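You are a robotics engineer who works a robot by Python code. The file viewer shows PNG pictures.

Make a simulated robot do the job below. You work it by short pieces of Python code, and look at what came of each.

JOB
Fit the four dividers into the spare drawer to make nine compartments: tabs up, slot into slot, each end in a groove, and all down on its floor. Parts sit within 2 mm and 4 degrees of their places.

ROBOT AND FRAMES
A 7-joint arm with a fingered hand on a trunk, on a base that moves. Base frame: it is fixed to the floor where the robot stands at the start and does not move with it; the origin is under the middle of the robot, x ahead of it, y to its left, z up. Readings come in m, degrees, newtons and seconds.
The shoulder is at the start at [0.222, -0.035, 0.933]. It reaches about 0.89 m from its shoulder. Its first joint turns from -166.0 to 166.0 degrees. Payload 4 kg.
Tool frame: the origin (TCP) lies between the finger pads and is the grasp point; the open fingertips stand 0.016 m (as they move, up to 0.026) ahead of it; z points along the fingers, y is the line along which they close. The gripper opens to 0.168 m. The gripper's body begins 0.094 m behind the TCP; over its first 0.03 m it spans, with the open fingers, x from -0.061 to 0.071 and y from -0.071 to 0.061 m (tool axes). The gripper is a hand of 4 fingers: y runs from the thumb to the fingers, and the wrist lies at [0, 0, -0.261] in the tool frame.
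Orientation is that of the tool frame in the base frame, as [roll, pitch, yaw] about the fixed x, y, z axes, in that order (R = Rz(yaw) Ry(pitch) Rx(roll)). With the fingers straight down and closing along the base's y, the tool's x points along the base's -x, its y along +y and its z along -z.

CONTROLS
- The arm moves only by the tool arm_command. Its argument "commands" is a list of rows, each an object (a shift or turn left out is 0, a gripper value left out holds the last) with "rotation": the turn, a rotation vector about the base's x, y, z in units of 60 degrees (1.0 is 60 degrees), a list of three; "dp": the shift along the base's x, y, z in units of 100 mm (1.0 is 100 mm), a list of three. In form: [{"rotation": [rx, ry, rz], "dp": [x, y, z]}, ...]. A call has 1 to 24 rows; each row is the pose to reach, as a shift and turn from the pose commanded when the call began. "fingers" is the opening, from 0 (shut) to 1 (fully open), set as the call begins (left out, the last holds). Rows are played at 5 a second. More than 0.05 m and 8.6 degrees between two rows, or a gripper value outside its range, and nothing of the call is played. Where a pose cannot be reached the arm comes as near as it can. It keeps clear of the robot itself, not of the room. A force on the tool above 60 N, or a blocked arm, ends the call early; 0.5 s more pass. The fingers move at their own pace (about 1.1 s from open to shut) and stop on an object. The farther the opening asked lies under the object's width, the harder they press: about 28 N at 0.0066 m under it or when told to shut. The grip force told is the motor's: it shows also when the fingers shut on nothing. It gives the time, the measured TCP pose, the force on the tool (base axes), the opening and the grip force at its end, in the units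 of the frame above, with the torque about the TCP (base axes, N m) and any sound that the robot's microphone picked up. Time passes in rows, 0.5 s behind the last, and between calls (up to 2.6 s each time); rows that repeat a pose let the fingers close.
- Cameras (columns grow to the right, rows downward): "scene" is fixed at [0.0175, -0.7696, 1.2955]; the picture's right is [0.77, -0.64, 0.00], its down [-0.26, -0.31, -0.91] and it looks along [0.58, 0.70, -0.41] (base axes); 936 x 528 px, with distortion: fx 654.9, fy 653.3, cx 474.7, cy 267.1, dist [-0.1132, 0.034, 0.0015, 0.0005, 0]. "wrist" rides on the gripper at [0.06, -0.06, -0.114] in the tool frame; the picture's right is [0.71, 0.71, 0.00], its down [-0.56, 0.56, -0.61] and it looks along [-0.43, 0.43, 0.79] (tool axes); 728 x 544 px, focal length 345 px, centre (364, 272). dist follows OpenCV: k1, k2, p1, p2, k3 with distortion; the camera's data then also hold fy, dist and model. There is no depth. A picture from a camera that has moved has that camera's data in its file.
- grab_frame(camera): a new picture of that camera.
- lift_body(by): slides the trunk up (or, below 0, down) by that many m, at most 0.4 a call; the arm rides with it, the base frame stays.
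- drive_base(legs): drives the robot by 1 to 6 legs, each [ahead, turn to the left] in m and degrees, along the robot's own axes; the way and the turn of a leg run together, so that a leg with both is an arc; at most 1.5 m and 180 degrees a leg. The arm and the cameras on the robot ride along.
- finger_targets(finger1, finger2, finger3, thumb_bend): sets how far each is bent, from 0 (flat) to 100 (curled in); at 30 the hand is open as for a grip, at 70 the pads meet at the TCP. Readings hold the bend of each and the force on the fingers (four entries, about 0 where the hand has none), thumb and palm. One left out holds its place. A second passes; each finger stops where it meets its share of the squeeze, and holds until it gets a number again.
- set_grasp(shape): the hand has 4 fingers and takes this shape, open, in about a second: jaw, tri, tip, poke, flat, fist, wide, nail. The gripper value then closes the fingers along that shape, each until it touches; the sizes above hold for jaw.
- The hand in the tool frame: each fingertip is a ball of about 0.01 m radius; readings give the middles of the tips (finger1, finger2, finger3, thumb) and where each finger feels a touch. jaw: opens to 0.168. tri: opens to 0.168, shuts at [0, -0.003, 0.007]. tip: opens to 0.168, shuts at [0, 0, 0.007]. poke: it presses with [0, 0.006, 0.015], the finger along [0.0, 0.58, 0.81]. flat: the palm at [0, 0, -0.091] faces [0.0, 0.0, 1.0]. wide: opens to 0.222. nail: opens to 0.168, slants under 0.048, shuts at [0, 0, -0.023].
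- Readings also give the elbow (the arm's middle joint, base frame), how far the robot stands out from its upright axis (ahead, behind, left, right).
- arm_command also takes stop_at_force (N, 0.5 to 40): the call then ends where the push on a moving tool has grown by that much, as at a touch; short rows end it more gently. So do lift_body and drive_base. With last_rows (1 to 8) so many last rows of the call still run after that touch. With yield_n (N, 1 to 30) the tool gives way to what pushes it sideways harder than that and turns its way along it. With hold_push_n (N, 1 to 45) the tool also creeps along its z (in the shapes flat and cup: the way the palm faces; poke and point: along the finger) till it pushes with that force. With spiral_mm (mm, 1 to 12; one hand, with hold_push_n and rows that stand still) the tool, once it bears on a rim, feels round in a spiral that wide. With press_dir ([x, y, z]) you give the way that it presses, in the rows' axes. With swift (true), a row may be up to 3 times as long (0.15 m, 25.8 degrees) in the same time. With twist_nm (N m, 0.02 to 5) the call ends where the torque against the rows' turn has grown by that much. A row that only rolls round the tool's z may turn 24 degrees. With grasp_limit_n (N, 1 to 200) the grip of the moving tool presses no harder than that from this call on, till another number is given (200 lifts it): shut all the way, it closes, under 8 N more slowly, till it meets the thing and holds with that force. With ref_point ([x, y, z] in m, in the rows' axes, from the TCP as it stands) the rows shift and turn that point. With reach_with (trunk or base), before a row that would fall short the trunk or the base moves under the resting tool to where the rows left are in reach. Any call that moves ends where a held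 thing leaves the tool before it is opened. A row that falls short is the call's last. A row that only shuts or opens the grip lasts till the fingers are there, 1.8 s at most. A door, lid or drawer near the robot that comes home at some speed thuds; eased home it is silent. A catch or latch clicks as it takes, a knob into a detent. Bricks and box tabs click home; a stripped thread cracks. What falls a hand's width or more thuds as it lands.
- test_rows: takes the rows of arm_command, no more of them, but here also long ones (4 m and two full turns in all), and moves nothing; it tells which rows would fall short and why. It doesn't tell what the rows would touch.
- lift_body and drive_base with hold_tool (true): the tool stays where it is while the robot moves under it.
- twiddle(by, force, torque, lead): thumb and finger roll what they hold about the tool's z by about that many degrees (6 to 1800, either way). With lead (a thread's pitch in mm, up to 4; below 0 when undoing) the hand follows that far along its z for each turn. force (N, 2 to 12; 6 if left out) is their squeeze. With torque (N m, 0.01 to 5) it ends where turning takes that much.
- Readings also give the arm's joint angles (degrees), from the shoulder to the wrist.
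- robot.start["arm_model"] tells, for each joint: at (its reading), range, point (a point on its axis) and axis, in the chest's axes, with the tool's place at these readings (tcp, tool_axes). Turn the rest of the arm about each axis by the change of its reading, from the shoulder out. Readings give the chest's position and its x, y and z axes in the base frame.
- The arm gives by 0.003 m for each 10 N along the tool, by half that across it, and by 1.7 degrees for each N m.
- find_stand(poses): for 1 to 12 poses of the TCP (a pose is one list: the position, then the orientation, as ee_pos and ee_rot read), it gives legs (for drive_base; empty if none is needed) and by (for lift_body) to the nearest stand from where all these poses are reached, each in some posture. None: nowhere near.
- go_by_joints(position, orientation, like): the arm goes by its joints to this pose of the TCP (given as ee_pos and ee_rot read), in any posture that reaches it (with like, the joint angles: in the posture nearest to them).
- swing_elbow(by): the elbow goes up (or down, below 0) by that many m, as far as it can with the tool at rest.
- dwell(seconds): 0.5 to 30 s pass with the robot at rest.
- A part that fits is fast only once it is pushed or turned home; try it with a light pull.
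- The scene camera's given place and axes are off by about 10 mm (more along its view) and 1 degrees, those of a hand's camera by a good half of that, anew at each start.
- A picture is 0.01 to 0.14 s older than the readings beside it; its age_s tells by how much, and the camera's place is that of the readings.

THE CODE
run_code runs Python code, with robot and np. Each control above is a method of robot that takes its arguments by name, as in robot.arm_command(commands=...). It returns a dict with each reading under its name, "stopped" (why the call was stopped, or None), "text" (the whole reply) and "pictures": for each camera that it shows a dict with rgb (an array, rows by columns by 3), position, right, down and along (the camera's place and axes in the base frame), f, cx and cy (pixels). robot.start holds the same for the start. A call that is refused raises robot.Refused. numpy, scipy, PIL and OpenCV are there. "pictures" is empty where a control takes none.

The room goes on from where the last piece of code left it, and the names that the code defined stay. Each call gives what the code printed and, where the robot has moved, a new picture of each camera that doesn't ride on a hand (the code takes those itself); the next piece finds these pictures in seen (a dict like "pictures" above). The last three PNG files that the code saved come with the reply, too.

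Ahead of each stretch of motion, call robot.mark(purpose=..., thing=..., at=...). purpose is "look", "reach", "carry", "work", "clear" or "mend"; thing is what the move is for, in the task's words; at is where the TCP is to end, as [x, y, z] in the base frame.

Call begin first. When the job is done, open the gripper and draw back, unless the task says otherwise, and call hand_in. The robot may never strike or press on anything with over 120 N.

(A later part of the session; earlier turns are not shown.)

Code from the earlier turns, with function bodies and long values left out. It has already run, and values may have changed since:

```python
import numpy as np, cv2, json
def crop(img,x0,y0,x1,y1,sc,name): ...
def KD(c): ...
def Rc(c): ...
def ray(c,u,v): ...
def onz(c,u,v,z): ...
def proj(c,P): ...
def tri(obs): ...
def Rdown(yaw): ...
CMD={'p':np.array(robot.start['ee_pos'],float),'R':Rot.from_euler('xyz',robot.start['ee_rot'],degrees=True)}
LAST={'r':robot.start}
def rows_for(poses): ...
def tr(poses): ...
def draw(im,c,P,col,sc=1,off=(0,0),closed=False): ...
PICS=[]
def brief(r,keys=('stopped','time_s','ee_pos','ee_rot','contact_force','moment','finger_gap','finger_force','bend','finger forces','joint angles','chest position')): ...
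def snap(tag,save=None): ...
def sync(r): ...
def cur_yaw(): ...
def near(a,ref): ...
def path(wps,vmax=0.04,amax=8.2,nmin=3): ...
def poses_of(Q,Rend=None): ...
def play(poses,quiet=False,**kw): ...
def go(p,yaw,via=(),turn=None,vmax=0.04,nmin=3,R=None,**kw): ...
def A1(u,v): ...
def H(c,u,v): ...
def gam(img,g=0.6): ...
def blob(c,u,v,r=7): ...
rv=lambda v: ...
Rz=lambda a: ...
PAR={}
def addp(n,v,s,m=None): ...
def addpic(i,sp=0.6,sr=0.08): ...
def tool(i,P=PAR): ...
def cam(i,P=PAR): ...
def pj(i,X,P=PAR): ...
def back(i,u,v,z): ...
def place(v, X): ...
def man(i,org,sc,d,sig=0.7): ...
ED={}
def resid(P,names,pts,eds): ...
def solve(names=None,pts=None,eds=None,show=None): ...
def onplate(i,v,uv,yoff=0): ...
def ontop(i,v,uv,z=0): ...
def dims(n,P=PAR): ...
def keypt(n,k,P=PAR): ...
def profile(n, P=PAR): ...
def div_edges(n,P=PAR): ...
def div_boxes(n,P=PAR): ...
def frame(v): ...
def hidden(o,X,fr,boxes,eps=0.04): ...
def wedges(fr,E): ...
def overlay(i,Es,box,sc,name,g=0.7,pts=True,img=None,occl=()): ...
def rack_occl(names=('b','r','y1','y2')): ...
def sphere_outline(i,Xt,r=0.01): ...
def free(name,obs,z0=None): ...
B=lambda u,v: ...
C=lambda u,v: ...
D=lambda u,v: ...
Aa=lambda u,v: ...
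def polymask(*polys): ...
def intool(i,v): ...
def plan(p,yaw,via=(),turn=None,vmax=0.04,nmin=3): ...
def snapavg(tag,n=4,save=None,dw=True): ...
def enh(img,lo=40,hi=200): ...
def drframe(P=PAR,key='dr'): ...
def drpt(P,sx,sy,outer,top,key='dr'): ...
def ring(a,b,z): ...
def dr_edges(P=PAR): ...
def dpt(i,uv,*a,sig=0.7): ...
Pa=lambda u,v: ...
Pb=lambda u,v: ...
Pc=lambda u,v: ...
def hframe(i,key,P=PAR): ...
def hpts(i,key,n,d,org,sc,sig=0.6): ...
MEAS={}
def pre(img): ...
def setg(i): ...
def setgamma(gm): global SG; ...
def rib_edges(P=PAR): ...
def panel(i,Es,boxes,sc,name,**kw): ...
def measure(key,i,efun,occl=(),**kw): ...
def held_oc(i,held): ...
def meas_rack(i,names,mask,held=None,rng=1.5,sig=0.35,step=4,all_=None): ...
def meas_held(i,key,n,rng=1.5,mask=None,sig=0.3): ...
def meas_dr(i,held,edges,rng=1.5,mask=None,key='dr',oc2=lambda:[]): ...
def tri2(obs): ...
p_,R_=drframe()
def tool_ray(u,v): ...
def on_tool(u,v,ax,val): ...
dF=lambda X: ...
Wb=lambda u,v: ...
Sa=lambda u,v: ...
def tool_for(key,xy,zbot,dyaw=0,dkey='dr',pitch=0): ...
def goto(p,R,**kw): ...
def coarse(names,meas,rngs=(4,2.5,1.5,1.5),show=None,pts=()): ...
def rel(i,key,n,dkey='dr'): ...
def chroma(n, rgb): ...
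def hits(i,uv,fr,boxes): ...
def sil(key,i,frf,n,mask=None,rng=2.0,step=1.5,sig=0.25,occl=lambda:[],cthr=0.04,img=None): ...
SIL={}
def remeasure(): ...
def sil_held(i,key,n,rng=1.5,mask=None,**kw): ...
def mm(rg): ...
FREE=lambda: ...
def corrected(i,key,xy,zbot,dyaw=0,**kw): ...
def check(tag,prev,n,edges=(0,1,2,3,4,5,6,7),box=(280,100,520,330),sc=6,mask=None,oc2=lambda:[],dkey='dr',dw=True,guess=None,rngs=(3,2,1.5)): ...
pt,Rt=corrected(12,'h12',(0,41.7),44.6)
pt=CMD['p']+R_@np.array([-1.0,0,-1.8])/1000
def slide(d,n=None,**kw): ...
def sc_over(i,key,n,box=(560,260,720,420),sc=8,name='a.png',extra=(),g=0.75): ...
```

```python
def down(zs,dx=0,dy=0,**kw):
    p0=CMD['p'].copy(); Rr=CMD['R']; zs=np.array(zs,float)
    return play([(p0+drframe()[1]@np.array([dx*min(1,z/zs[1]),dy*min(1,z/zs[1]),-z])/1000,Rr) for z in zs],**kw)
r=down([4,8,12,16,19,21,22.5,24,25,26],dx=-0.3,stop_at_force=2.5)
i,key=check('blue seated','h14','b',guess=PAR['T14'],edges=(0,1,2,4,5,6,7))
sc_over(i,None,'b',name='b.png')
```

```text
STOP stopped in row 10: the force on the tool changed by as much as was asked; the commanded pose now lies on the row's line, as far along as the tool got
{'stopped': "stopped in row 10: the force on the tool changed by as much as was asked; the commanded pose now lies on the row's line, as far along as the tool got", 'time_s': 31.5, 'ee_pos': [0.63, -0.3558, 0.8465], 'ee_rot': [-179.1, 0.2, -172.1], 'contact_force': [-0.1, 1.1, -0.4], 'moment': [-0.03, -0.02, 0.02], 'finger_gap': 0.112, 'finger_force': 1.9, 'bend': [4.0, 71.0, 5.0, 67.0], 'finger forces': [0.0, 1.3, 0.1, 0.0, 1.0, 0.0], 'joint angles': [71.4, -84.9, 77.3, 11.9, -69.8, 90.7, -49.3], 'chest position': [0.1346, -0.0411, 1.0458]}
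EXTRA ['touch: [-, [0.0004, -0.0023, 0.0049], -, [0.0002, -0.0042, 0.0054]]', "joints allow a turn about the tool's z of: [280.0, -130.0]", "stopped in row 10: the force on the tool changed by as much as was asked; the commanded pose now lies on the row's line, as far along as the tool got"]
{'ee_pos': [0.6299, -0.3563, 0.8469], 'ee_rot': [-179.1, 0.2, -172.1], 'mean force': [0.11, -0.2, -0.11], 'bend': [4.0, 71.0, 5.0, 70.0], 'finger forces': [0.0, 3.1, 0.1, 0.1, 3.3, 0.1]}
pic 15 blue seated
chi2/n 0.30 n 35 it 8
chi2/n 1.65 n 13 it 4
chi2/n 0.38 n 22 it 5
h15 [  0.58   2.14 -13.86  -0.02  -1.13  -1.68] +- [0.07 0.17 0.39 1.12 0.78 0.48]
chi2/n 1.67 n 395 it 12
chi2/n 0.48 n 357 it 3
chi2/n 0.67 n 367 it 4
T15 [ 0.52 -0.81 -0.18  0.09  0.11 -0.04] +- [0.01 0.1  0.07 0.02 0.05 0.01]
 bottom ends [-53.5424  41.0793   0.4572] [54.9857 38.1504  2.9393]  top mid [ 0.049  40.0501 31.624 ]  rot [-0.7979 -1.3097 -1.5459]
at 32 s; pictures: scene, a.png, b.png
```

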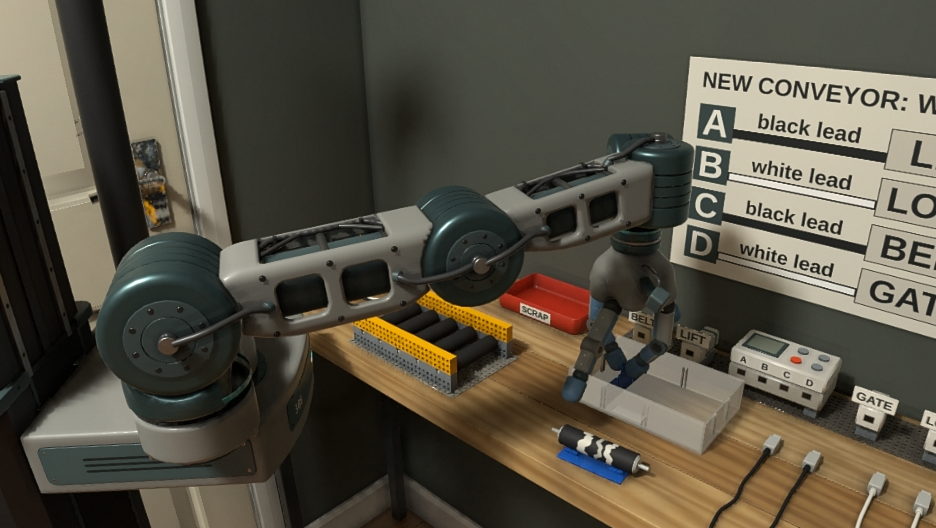

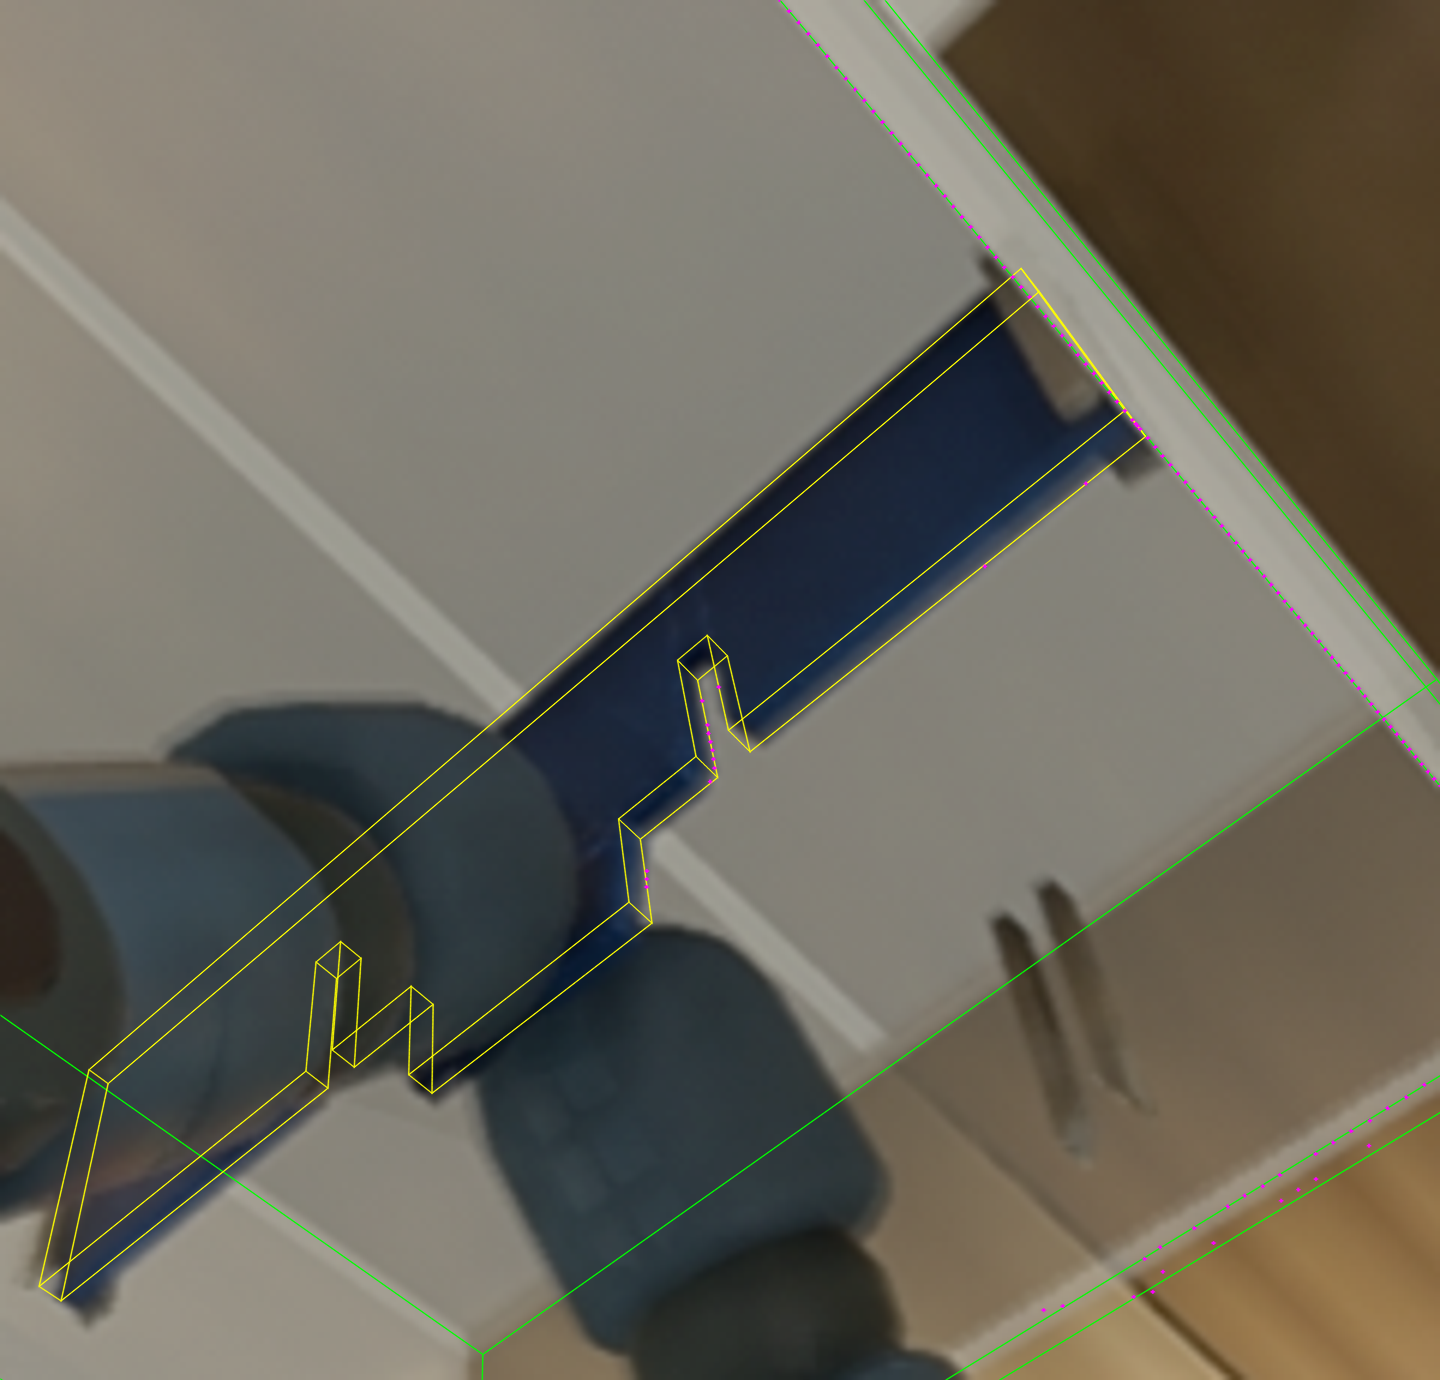

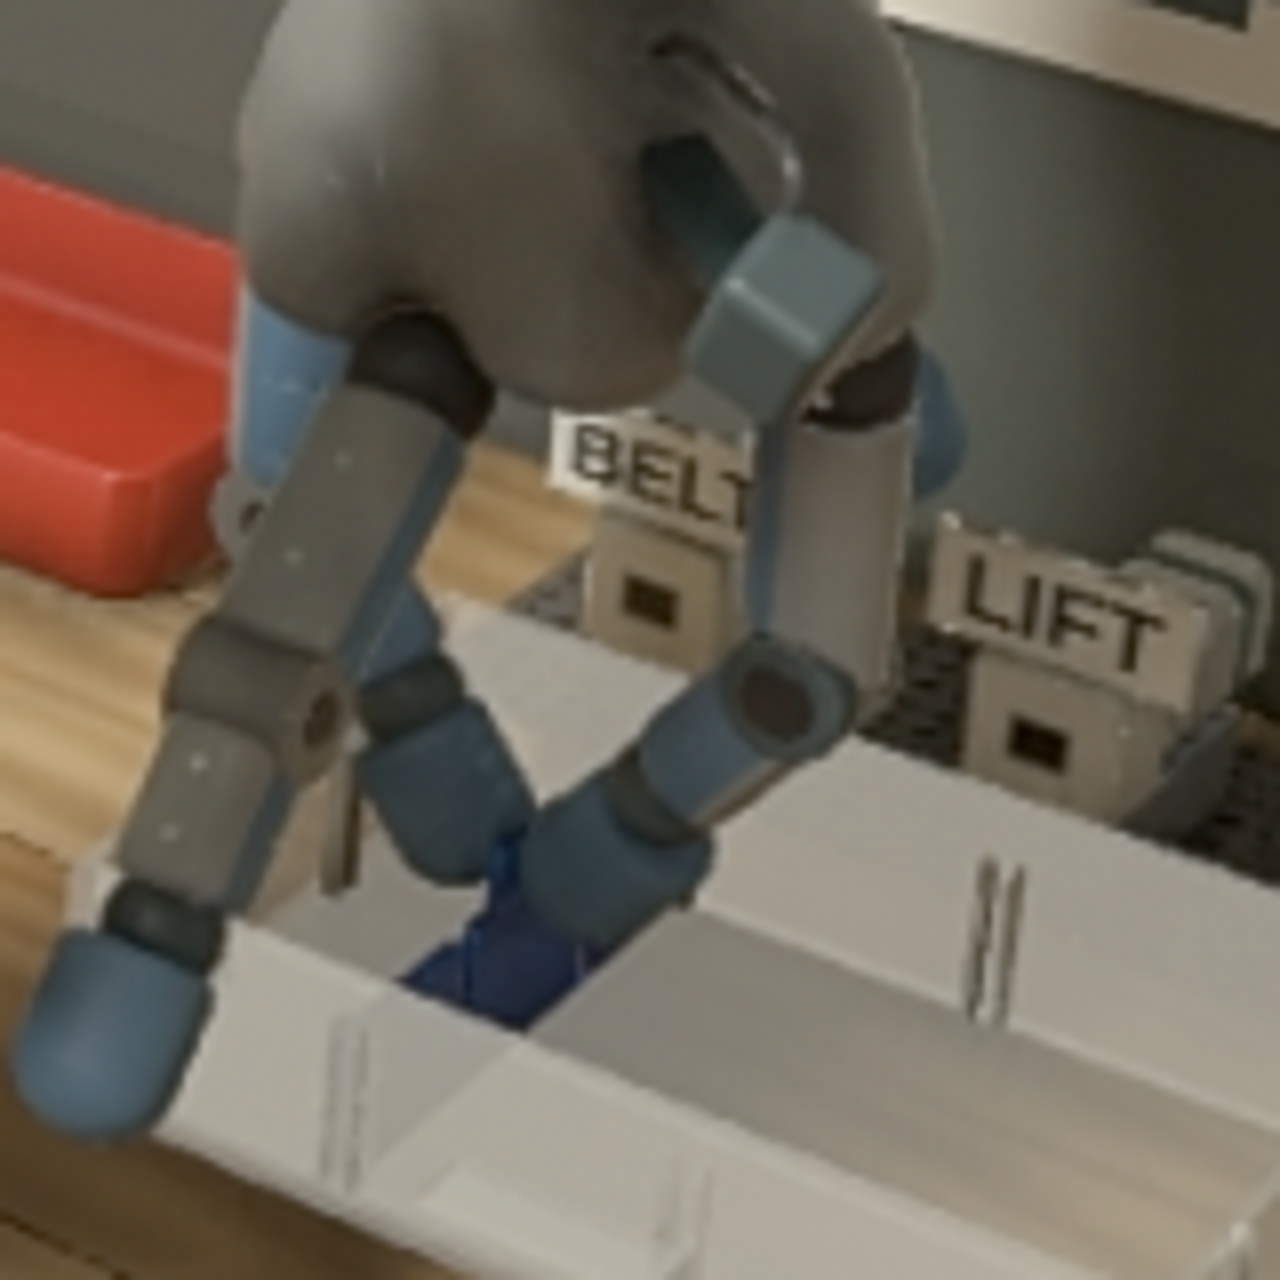

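```python
robot.mark(purpose='clear',thing='blue short divider',at=[0.63,-0.356,0.90])
r=robot.finger_targets(finger2=66,thumb_bend=66); LAST['r']=r; brief(r); print(r['fingertips'],r.get('touch'))
c=snap('released','b.png')
if max(r['finger forces'])<0.5:
    r=go(CMD['p']+[0,0,0.055],cur_yaw(),R=CMD['R'],vmax=0.02)
    i=snapavg('after blue',save='a.png',dw=False); setg(i)
```

```text
{'stopped': None, 'time_s': 33.1, 'ee_pos': [0.63, -0.356, 0.8468], 'ee_rot': [-179.1, 0.2, -172.1], 'contact_force': [-0.4, -0.2, 0.1], 'moment': [0.0, 0.01, 0.0], 'finger_gap': 0.1128, 'finger_force': 0.1, 'bend': [4.0, 66.0, 5.0, 66.0], 'finger forces': [0.0, 0.0, 0.0, 0.0, 0.0, 0.0], 'joint angles': [71.4, -84.8, 77.3, 11.8, -69.8, 90.7, -49.3], 'chest position': [0.1345, -0.0411, 1.0458]}
[[0.1256, -0.0004, -0.0136], [0.0, 0.0189, 0.0053], [-0.1237, 0.0003, -0.0143], [0.0001, -0.018, 0.0067]] None
pic 16 released
{'stopped': None, 'time_s': 34.6, 'ee_pos': [0.6313, -0.3568, 0.9016], 'ee_rot': [-179.1, 0.3, -172.1], 'contact_force': [0.6, -0.2, -1.0], 'moment': [-0.01, 0.03, 0.01], 'finger_gap': 0.1128, 'finger_force': 0.0, 'bend': [4.0, 66.0, 5.0, 66.0], 'finger forces': [0.1, 0.0, 0.0, 0.0, 0.1, 0.0], 'joint angles': [68.2, -81.5, 65.2, 23.9, -68.5, 90.7, -50.7], 'chest position': [0.1345, -0.0412, 1.0458]}
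EXTRA ["joints allow a turn about the tool's z of: [280.0, -130.0]"]
pic 17 after blue
at 35 s; pictures: scene, b.png, a.png
```

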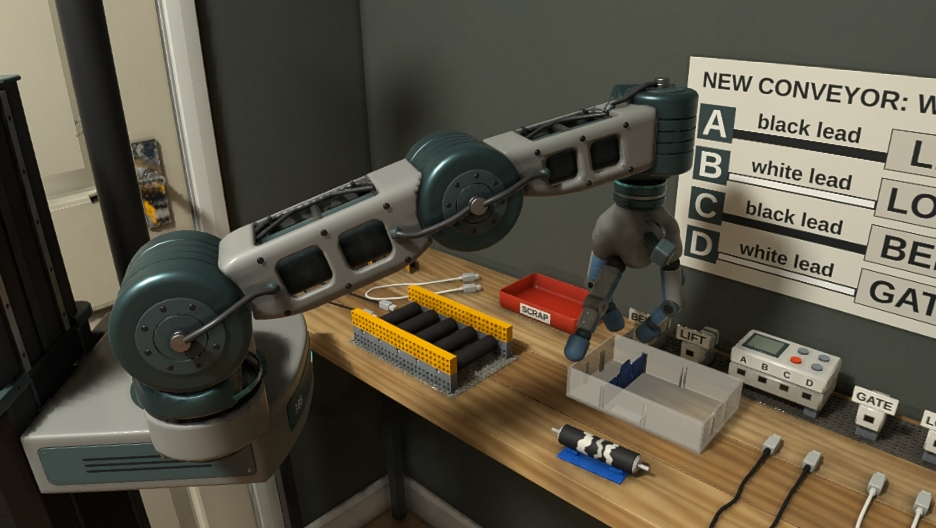

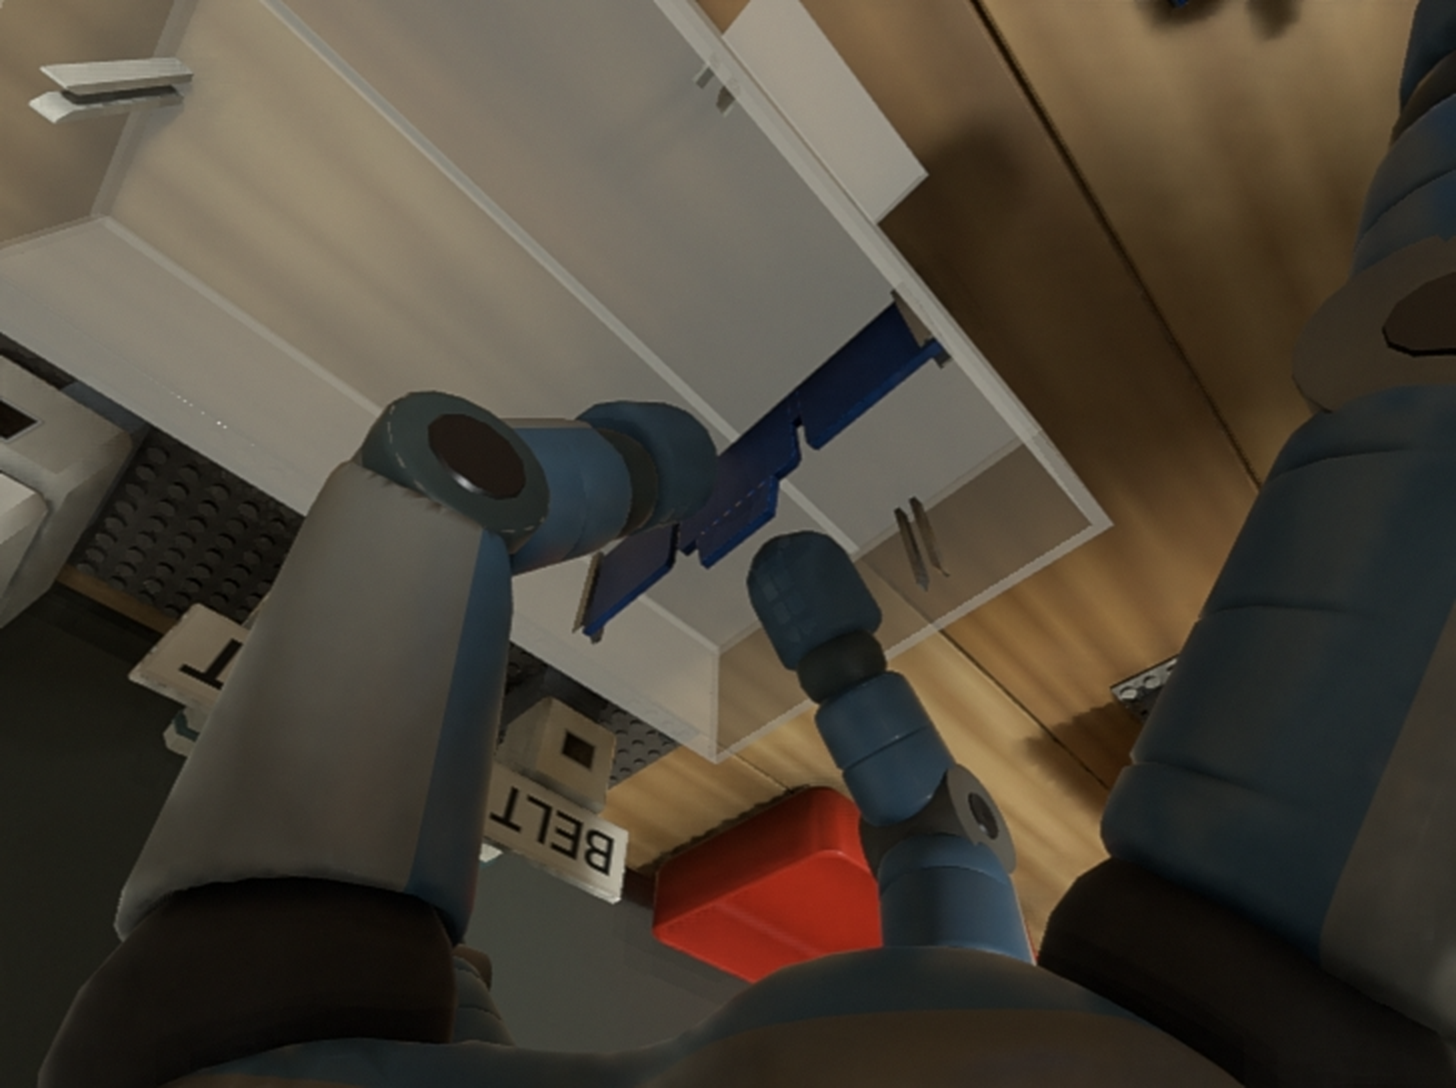

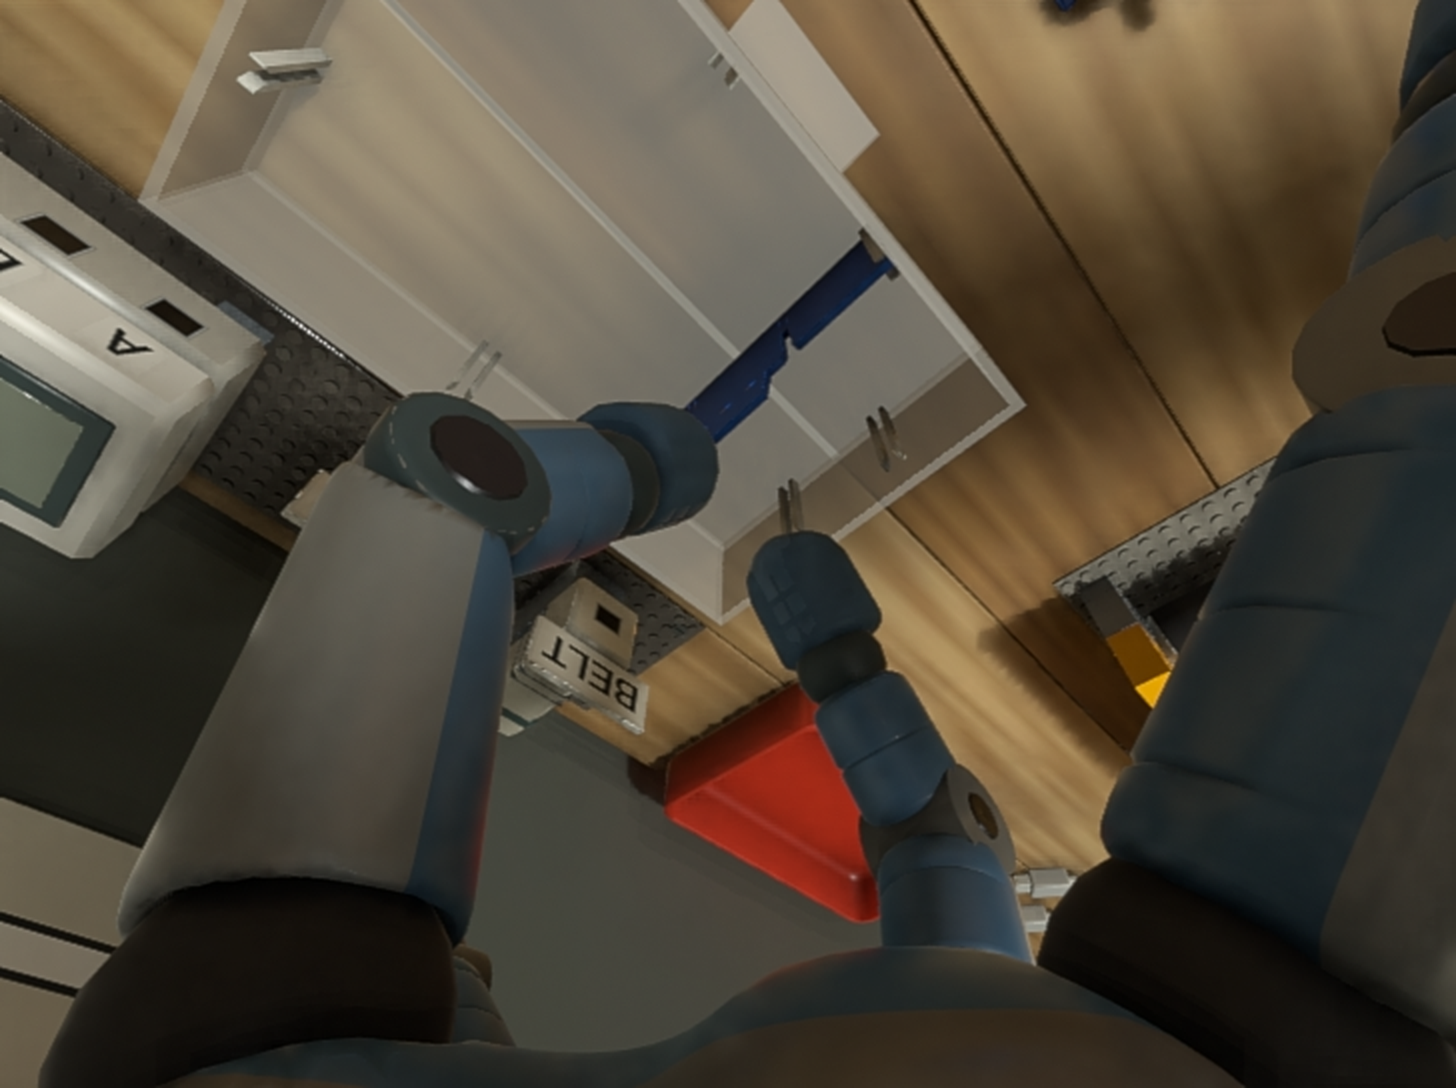

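```python
addpic(16); setg(16)
for k in [('dr',15),('h15',15),('dr',12)]: ED.pop(k,None); MEAS.pop(k,None); SIL.pop(k,None)
addp('dr2',PAR['dr'],[5,5,2]); addp('inb',[0,41.7,33.5,0,0,0],[2,2,3,1.5,0.3,1])
def inframe(key,dkey,P=PAR):
    p,R=drframe(P,dkey); fp,fR=frame(P[key]); return p+R@fp,R@fR
MO=polymask([(0,544),(175,225),(195,192),(290,204),(335,196),(363,225),(355,258),(262,292),(245,544)],[(370,280),(400,262),(425,270),(515,420),(520,544),(430,544),(385,340)],[(728,0),(690,0),(635,180),(545,410),(530,420),(728,544)])
def rib_oc(dkey):
    W,L,w,H=PAR['drd']; gap,rt,rd,rh,ch,fl=PAR['rib']; bx=[]
    for k,g in enumerate(PAR['gv']):
        for wall in (-1,1):
            for s in (-1,1):
                half=(W if k<2 else L)/2; a=sorted([g+s*gap/2,g+s*(gap/2+rt+.3)]); n=sorted([wall*half,wall*(half-rd-.4)])
                bx.append(((n[0],a[0],0),(n[1],a[1],rh+ch)) if k<2 else ((a[0],n[0],0),(a[1],n[1],rh+ch)))
    return [(drframe(PAR,dkey),bx)]
def wall_oc(dkey):
    W,L,w,H=PAR['drd']
    return [(drframe(PAR,dkey),[((-W/2-w,-L/2-w,0),(-W/2,L/2+w,H)),((W/2,-L/2-w,0),(W/2+w,L/2+w,H)),((-W/2,-L/2-w,0),(W/2,-L/2,H)),((-W/2,L/2,0),(W/2,L/2+w,H))])]
for i in (16,17): PAR[f'T{i}']=PAR['T13'].copy()
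def mm(rg):
    for i in (16,17):
        meas_dr(i,None,[0,1,2,4,5,6,7],rng=rg,mask=MO,key='dr2')
        sil(('inb',i),i,lambda P: inframe('inb','dr2',P),'b',mask=MO,rng=rg,occl=lambda: rib_oc('dr2')+wall_oc('dr2'))
    return [(a,i) for a in('dr','inb') for i in (16,17)]
coarse(['dr2','inb','T16','T17'],mm,(2.5,2,1.5,1.5))
Es=[(wedges(drframe(PAR,'dr2'),dr_edges()),(0,255,0)),(wedges(inframe('inb','dr2'),div_edges('b')),(255,255,0)),(wedges(drframe(PAR,'dr2'),rib_edges()),(0,255,255))]
overlay(16,Es,(270,130,490,335),6,'a.png',g=0.7)
crop(gam(PICS[16]['rgb'],0.55),380,185,420,235,20,'b.png')
crop(gam(PICS[7]['rgb'],0.7),310,140,420,240,10,'c.png')
```

```text
chi2/n 0.42 n 951 it 7
chi2/n 0.23 n 941 it 2
chi2/n 0.17 n 936 it 1
chi2/n 0.17 n 938 it 0
dr2 [ 636.01 -394.25    7.68] +- [0.42 0.43 0.06]
inb [-0.35 41.72 32.97  0.    0.12  0.18] +- [0.09 0.09 0.19 0.13 0.15 0.08]
T16 [ 0.5  -0.01 -0.4   0.12 -0.09  0.01] +- [0.42 0.42 0.04 0.02 0.03 0.06]
T17 [-0.34  0.13 -0.08  0.13 -0.06 -0.01] +- [0.42 0.42 0.04 0.03 0.04 0.06]
at 35 s; pictures: a.png, b.png, c.png
```

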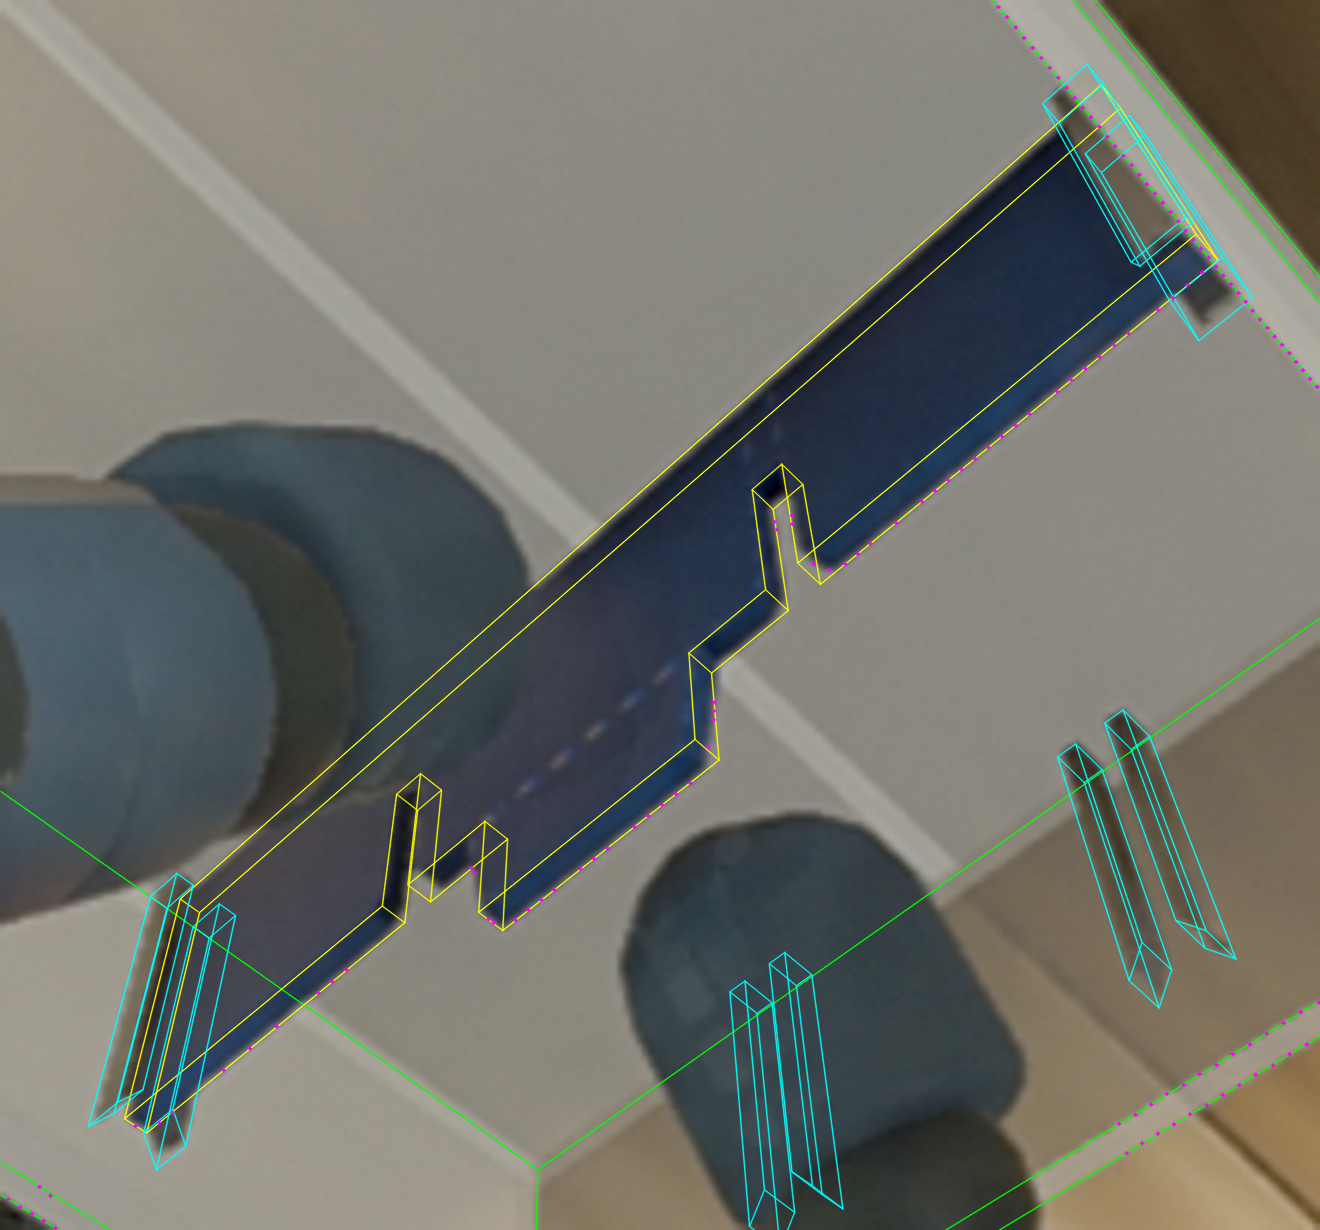

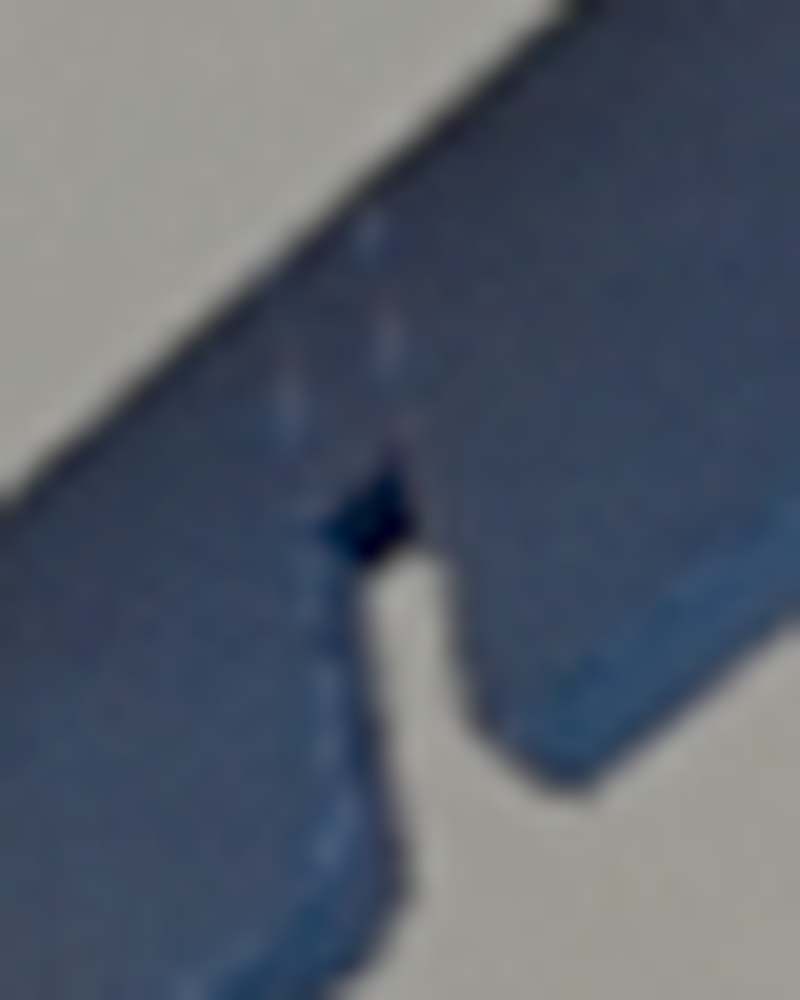

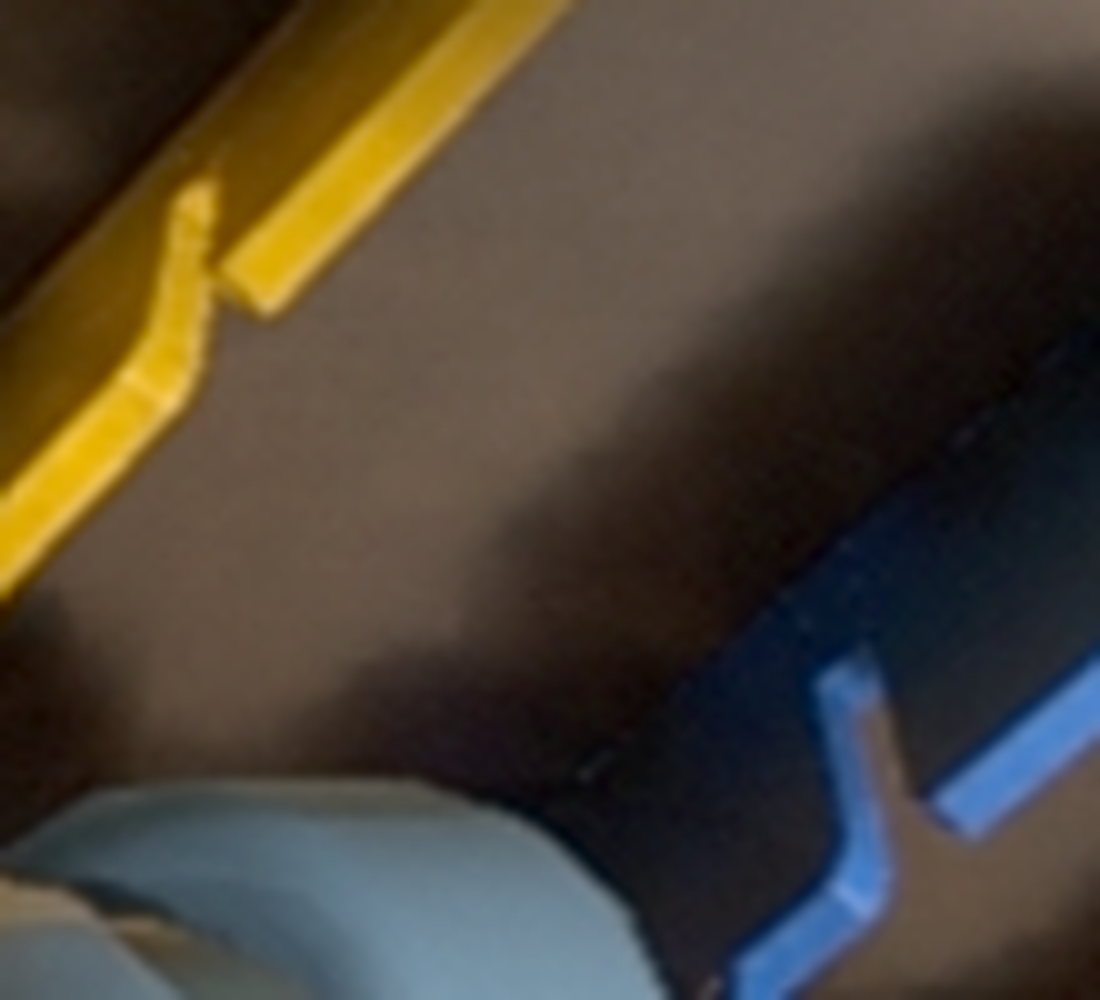

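```python
for it in range(1):
    remeasure(); solve(names=FREE(),show=['mount','tz','dd','sl','drd','dr2','inb','rack_y1','rack_y2','rack_r'])
def tabpos(n): return place(PAR['rack_'+n],[dims(n)[7],0,0])[0]
tp=tabpos('y1'); print(tp)
robot.mark(purpose='reach',thing='first long yellow divider',at=[float(tp[0]),float(tp[1]),float(tp[2]+0.0135)])
r=go(np.r_[tp[:2],0.882],PAR['rack_y1'][5]+180,via=[((0.615,-0.29,0.95),0.05),((0.59,-0.05,0.96),0.45),((0.60,0.19,0.94),0.95),(np.r_[tp[:2],0.905],1)],vmax=0.045,fingers=0.055)
print(r['shape'],r['fingertips'])
i=snapavg('pre y1',save='a.png',dw=False); setg(i)
```

```text
chi2/n 0.30 n 6764 it 6
mount [-0.46 -0.47  0.4   0.05  0.47  0.22] +- [0.48 0.49 0.61 0.03 0.03 0.08]
rack_r [581.79 269.21 837.19  -0.16   0.05  65.46] +- [0.42 0.42 0.62 0.16 0.09 0.09]
rack_y1 [612.54 255.03 837.26  -0.2   -0.02  65.49] +- [0.43 0.44 0.62 0.11 0.07 0.08]
rack_y2 [674.15 227.   837.22  -0.24   0.02  65.52] +- [0.48 0.48 0.63 0.06 0.1  0.08]
tz [802.09] +- [0.64]
dd [108.61 178.23  29.87  21.04  10.93   2.37   3.12] +- [0.2  0.34 0.11 0.08 0.04 0.01 0.04]
sl [-20.07  19.96  -0.66 -20.    20.    -0.58 -41.63  15.95 -13.19] +- [0.05 0.11 0.06 3.   3.   0.09 0.13 0.07 0.08]
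drd [109.8  179.72   3.02  43.63] +- [0.23 0.37 0.01 0.26]
dr2 [ 635.95 -394.31    7.68] +- [0.63 0.62 0.1 ]
inb [-0.37 41.7  32.9  -0.04  0.08  0.17] +- [0.13 0.12 0.33 0.15 0.17 0.08]
[0.6071 0.243  0.8373]
{'stopped': None, 'time_s': 38.4, 'ee_pos': [0.6096, 0.2431, 0.8834], 'ee_rot': [179.9, -0.1, -114.6], 'contact_force': [-0.4, -0.5, -0.8], 'moment': [-0.03, -0.03, -0.01], 'finger_gap': 0.01, 'finger_force': 0.0, 'bend': [5.0, 68.0, 4.0, 68.0], 'finger forces': [0.0, 0.0, 0.1, 0.1, 0.0, 0.0], 'joint angles': [5.1, -88.3, 68.4, 21.7, -50.3, 90.0, -56.7], 'chest position': [0.1337, -0.0414, 1.046]}
EXTRA ["joints allow a turn about the tool's z of: [340.0, -140.0]"]
tip [[0.1244, 0.0001, -0.012], [-0.0002, 0.0142, 0.0063], [-0.1239, -0.0006, -0.013], [-0.0001, -0.0143, 0.007]]
pic 18 pre y1
at 38 s; pictures: scene, a.png
```

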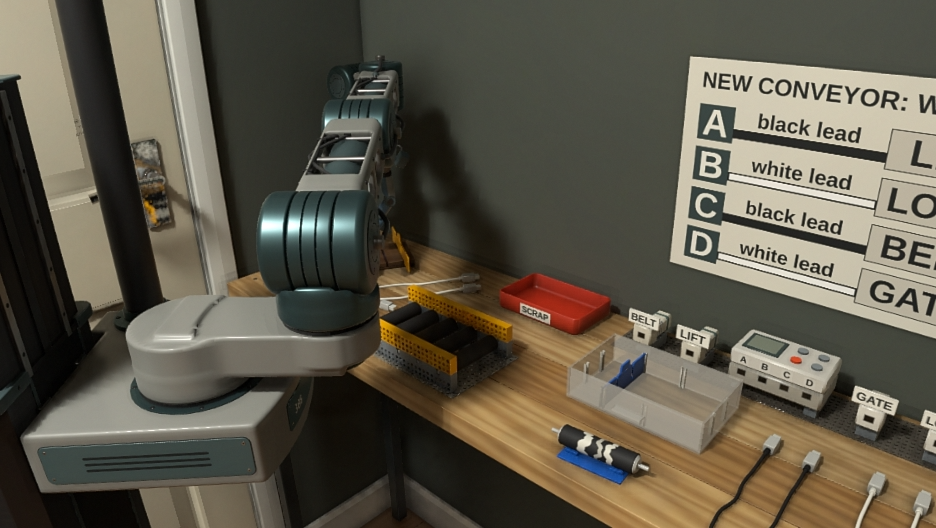

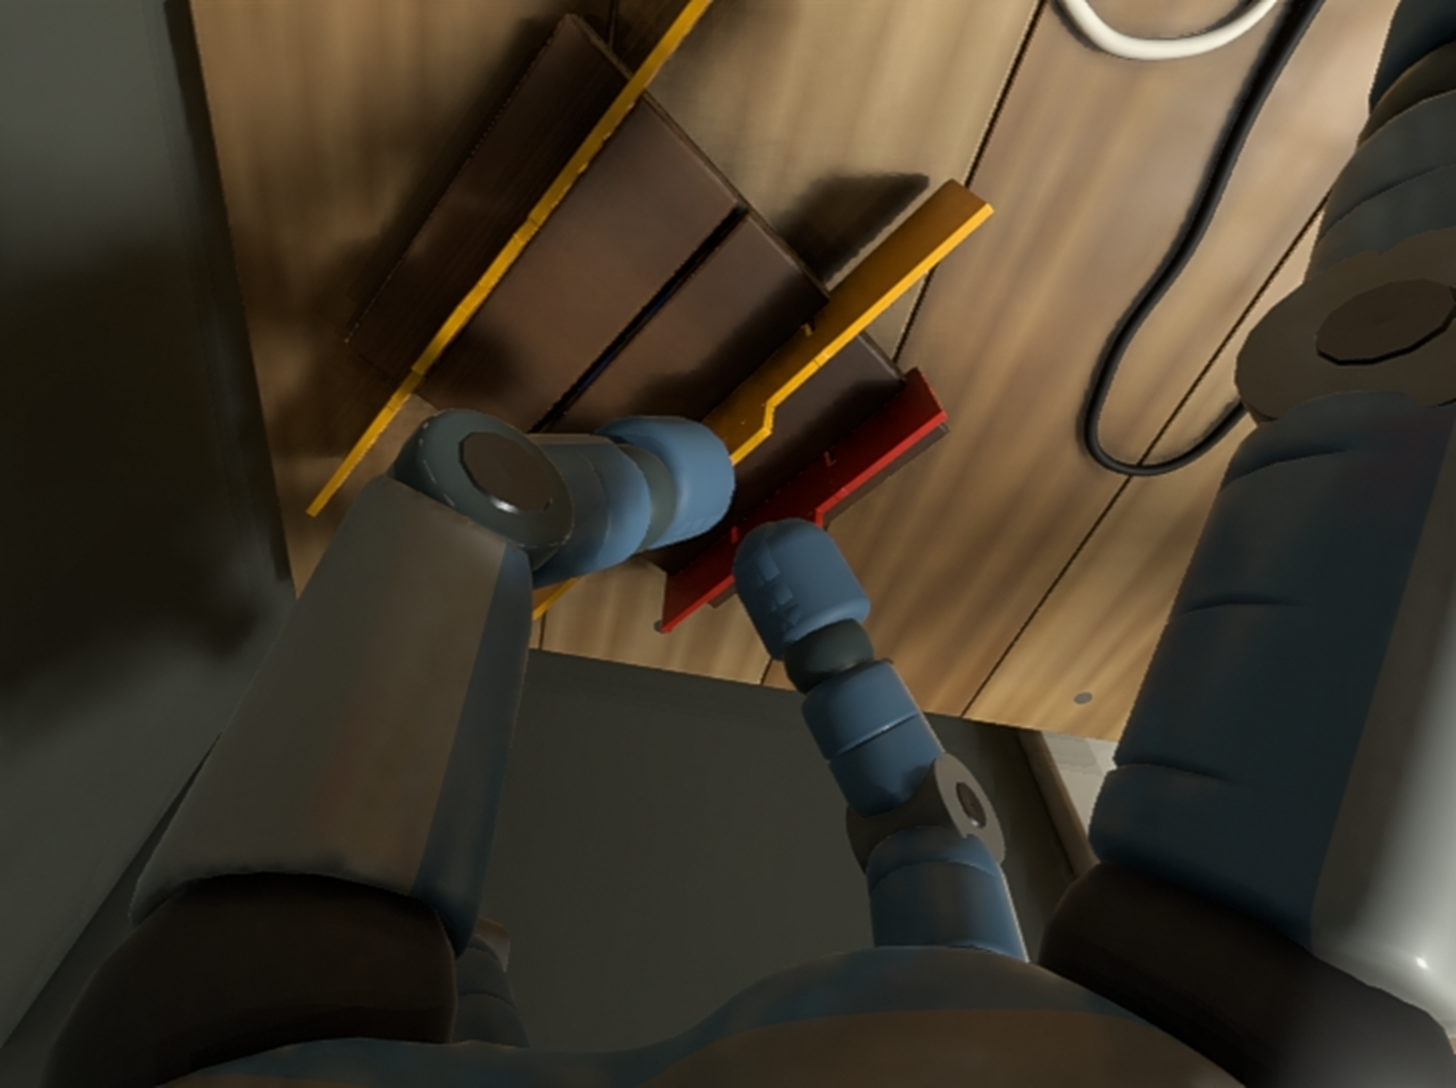

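```python
MP=polymask([(0,544),(185,235),(205,200),(300,210),(345,204),(372,230),(368,256),(412,254),(500,400),(520,544),(420,544),(385,340),(362,285),(320,282),(272,300),(240,544)],[(728,0),(685,0),(610,180),(545,410),(530,420),(728,544)])
def pregrasp(i,n,names,box=(140,0,520,330)):
    def mm(rg):
        meas_rack(i,names,MP,rng=rg); return [('rack',q,i) for q in names]
    coarse([f'T{i}'],mm,(2.5,1.5,1.5))
    p,R=tool(i); print('tab in tool',R.T@(tabpos(n)-p)*1000, intool(i,PAR['rack_'+n])[1]); print('actual-cmd',(p-CMD['p'])*1000)
    overlay(i,[(wedges(frame(PAR['rack_'+q]),div_edges(q)),(0,255,0)) for q in names],box,4,'a.png',occl=rack_occl(names))
pregrasp(18,'y1',('y1','y2','r'))
```

```text
chi2/n 0.89 n 367 it 5
chi2/n 0.58 n 425 it 3
chi2/n 0.62 n 426 it 2
T18 [ 0.95 -0.31  0.4   0.02  0.    0.04] +- [0.04 0.05 0.04 0.04 0.04 0.01]
tab in tool [ 1.0828  3.1441 46.6309] [179.7261   0.1123 179.9603]
actual-cmd [ 3.3953 -0.2812  1.8753]
at 38 s; pictures: a.png
```

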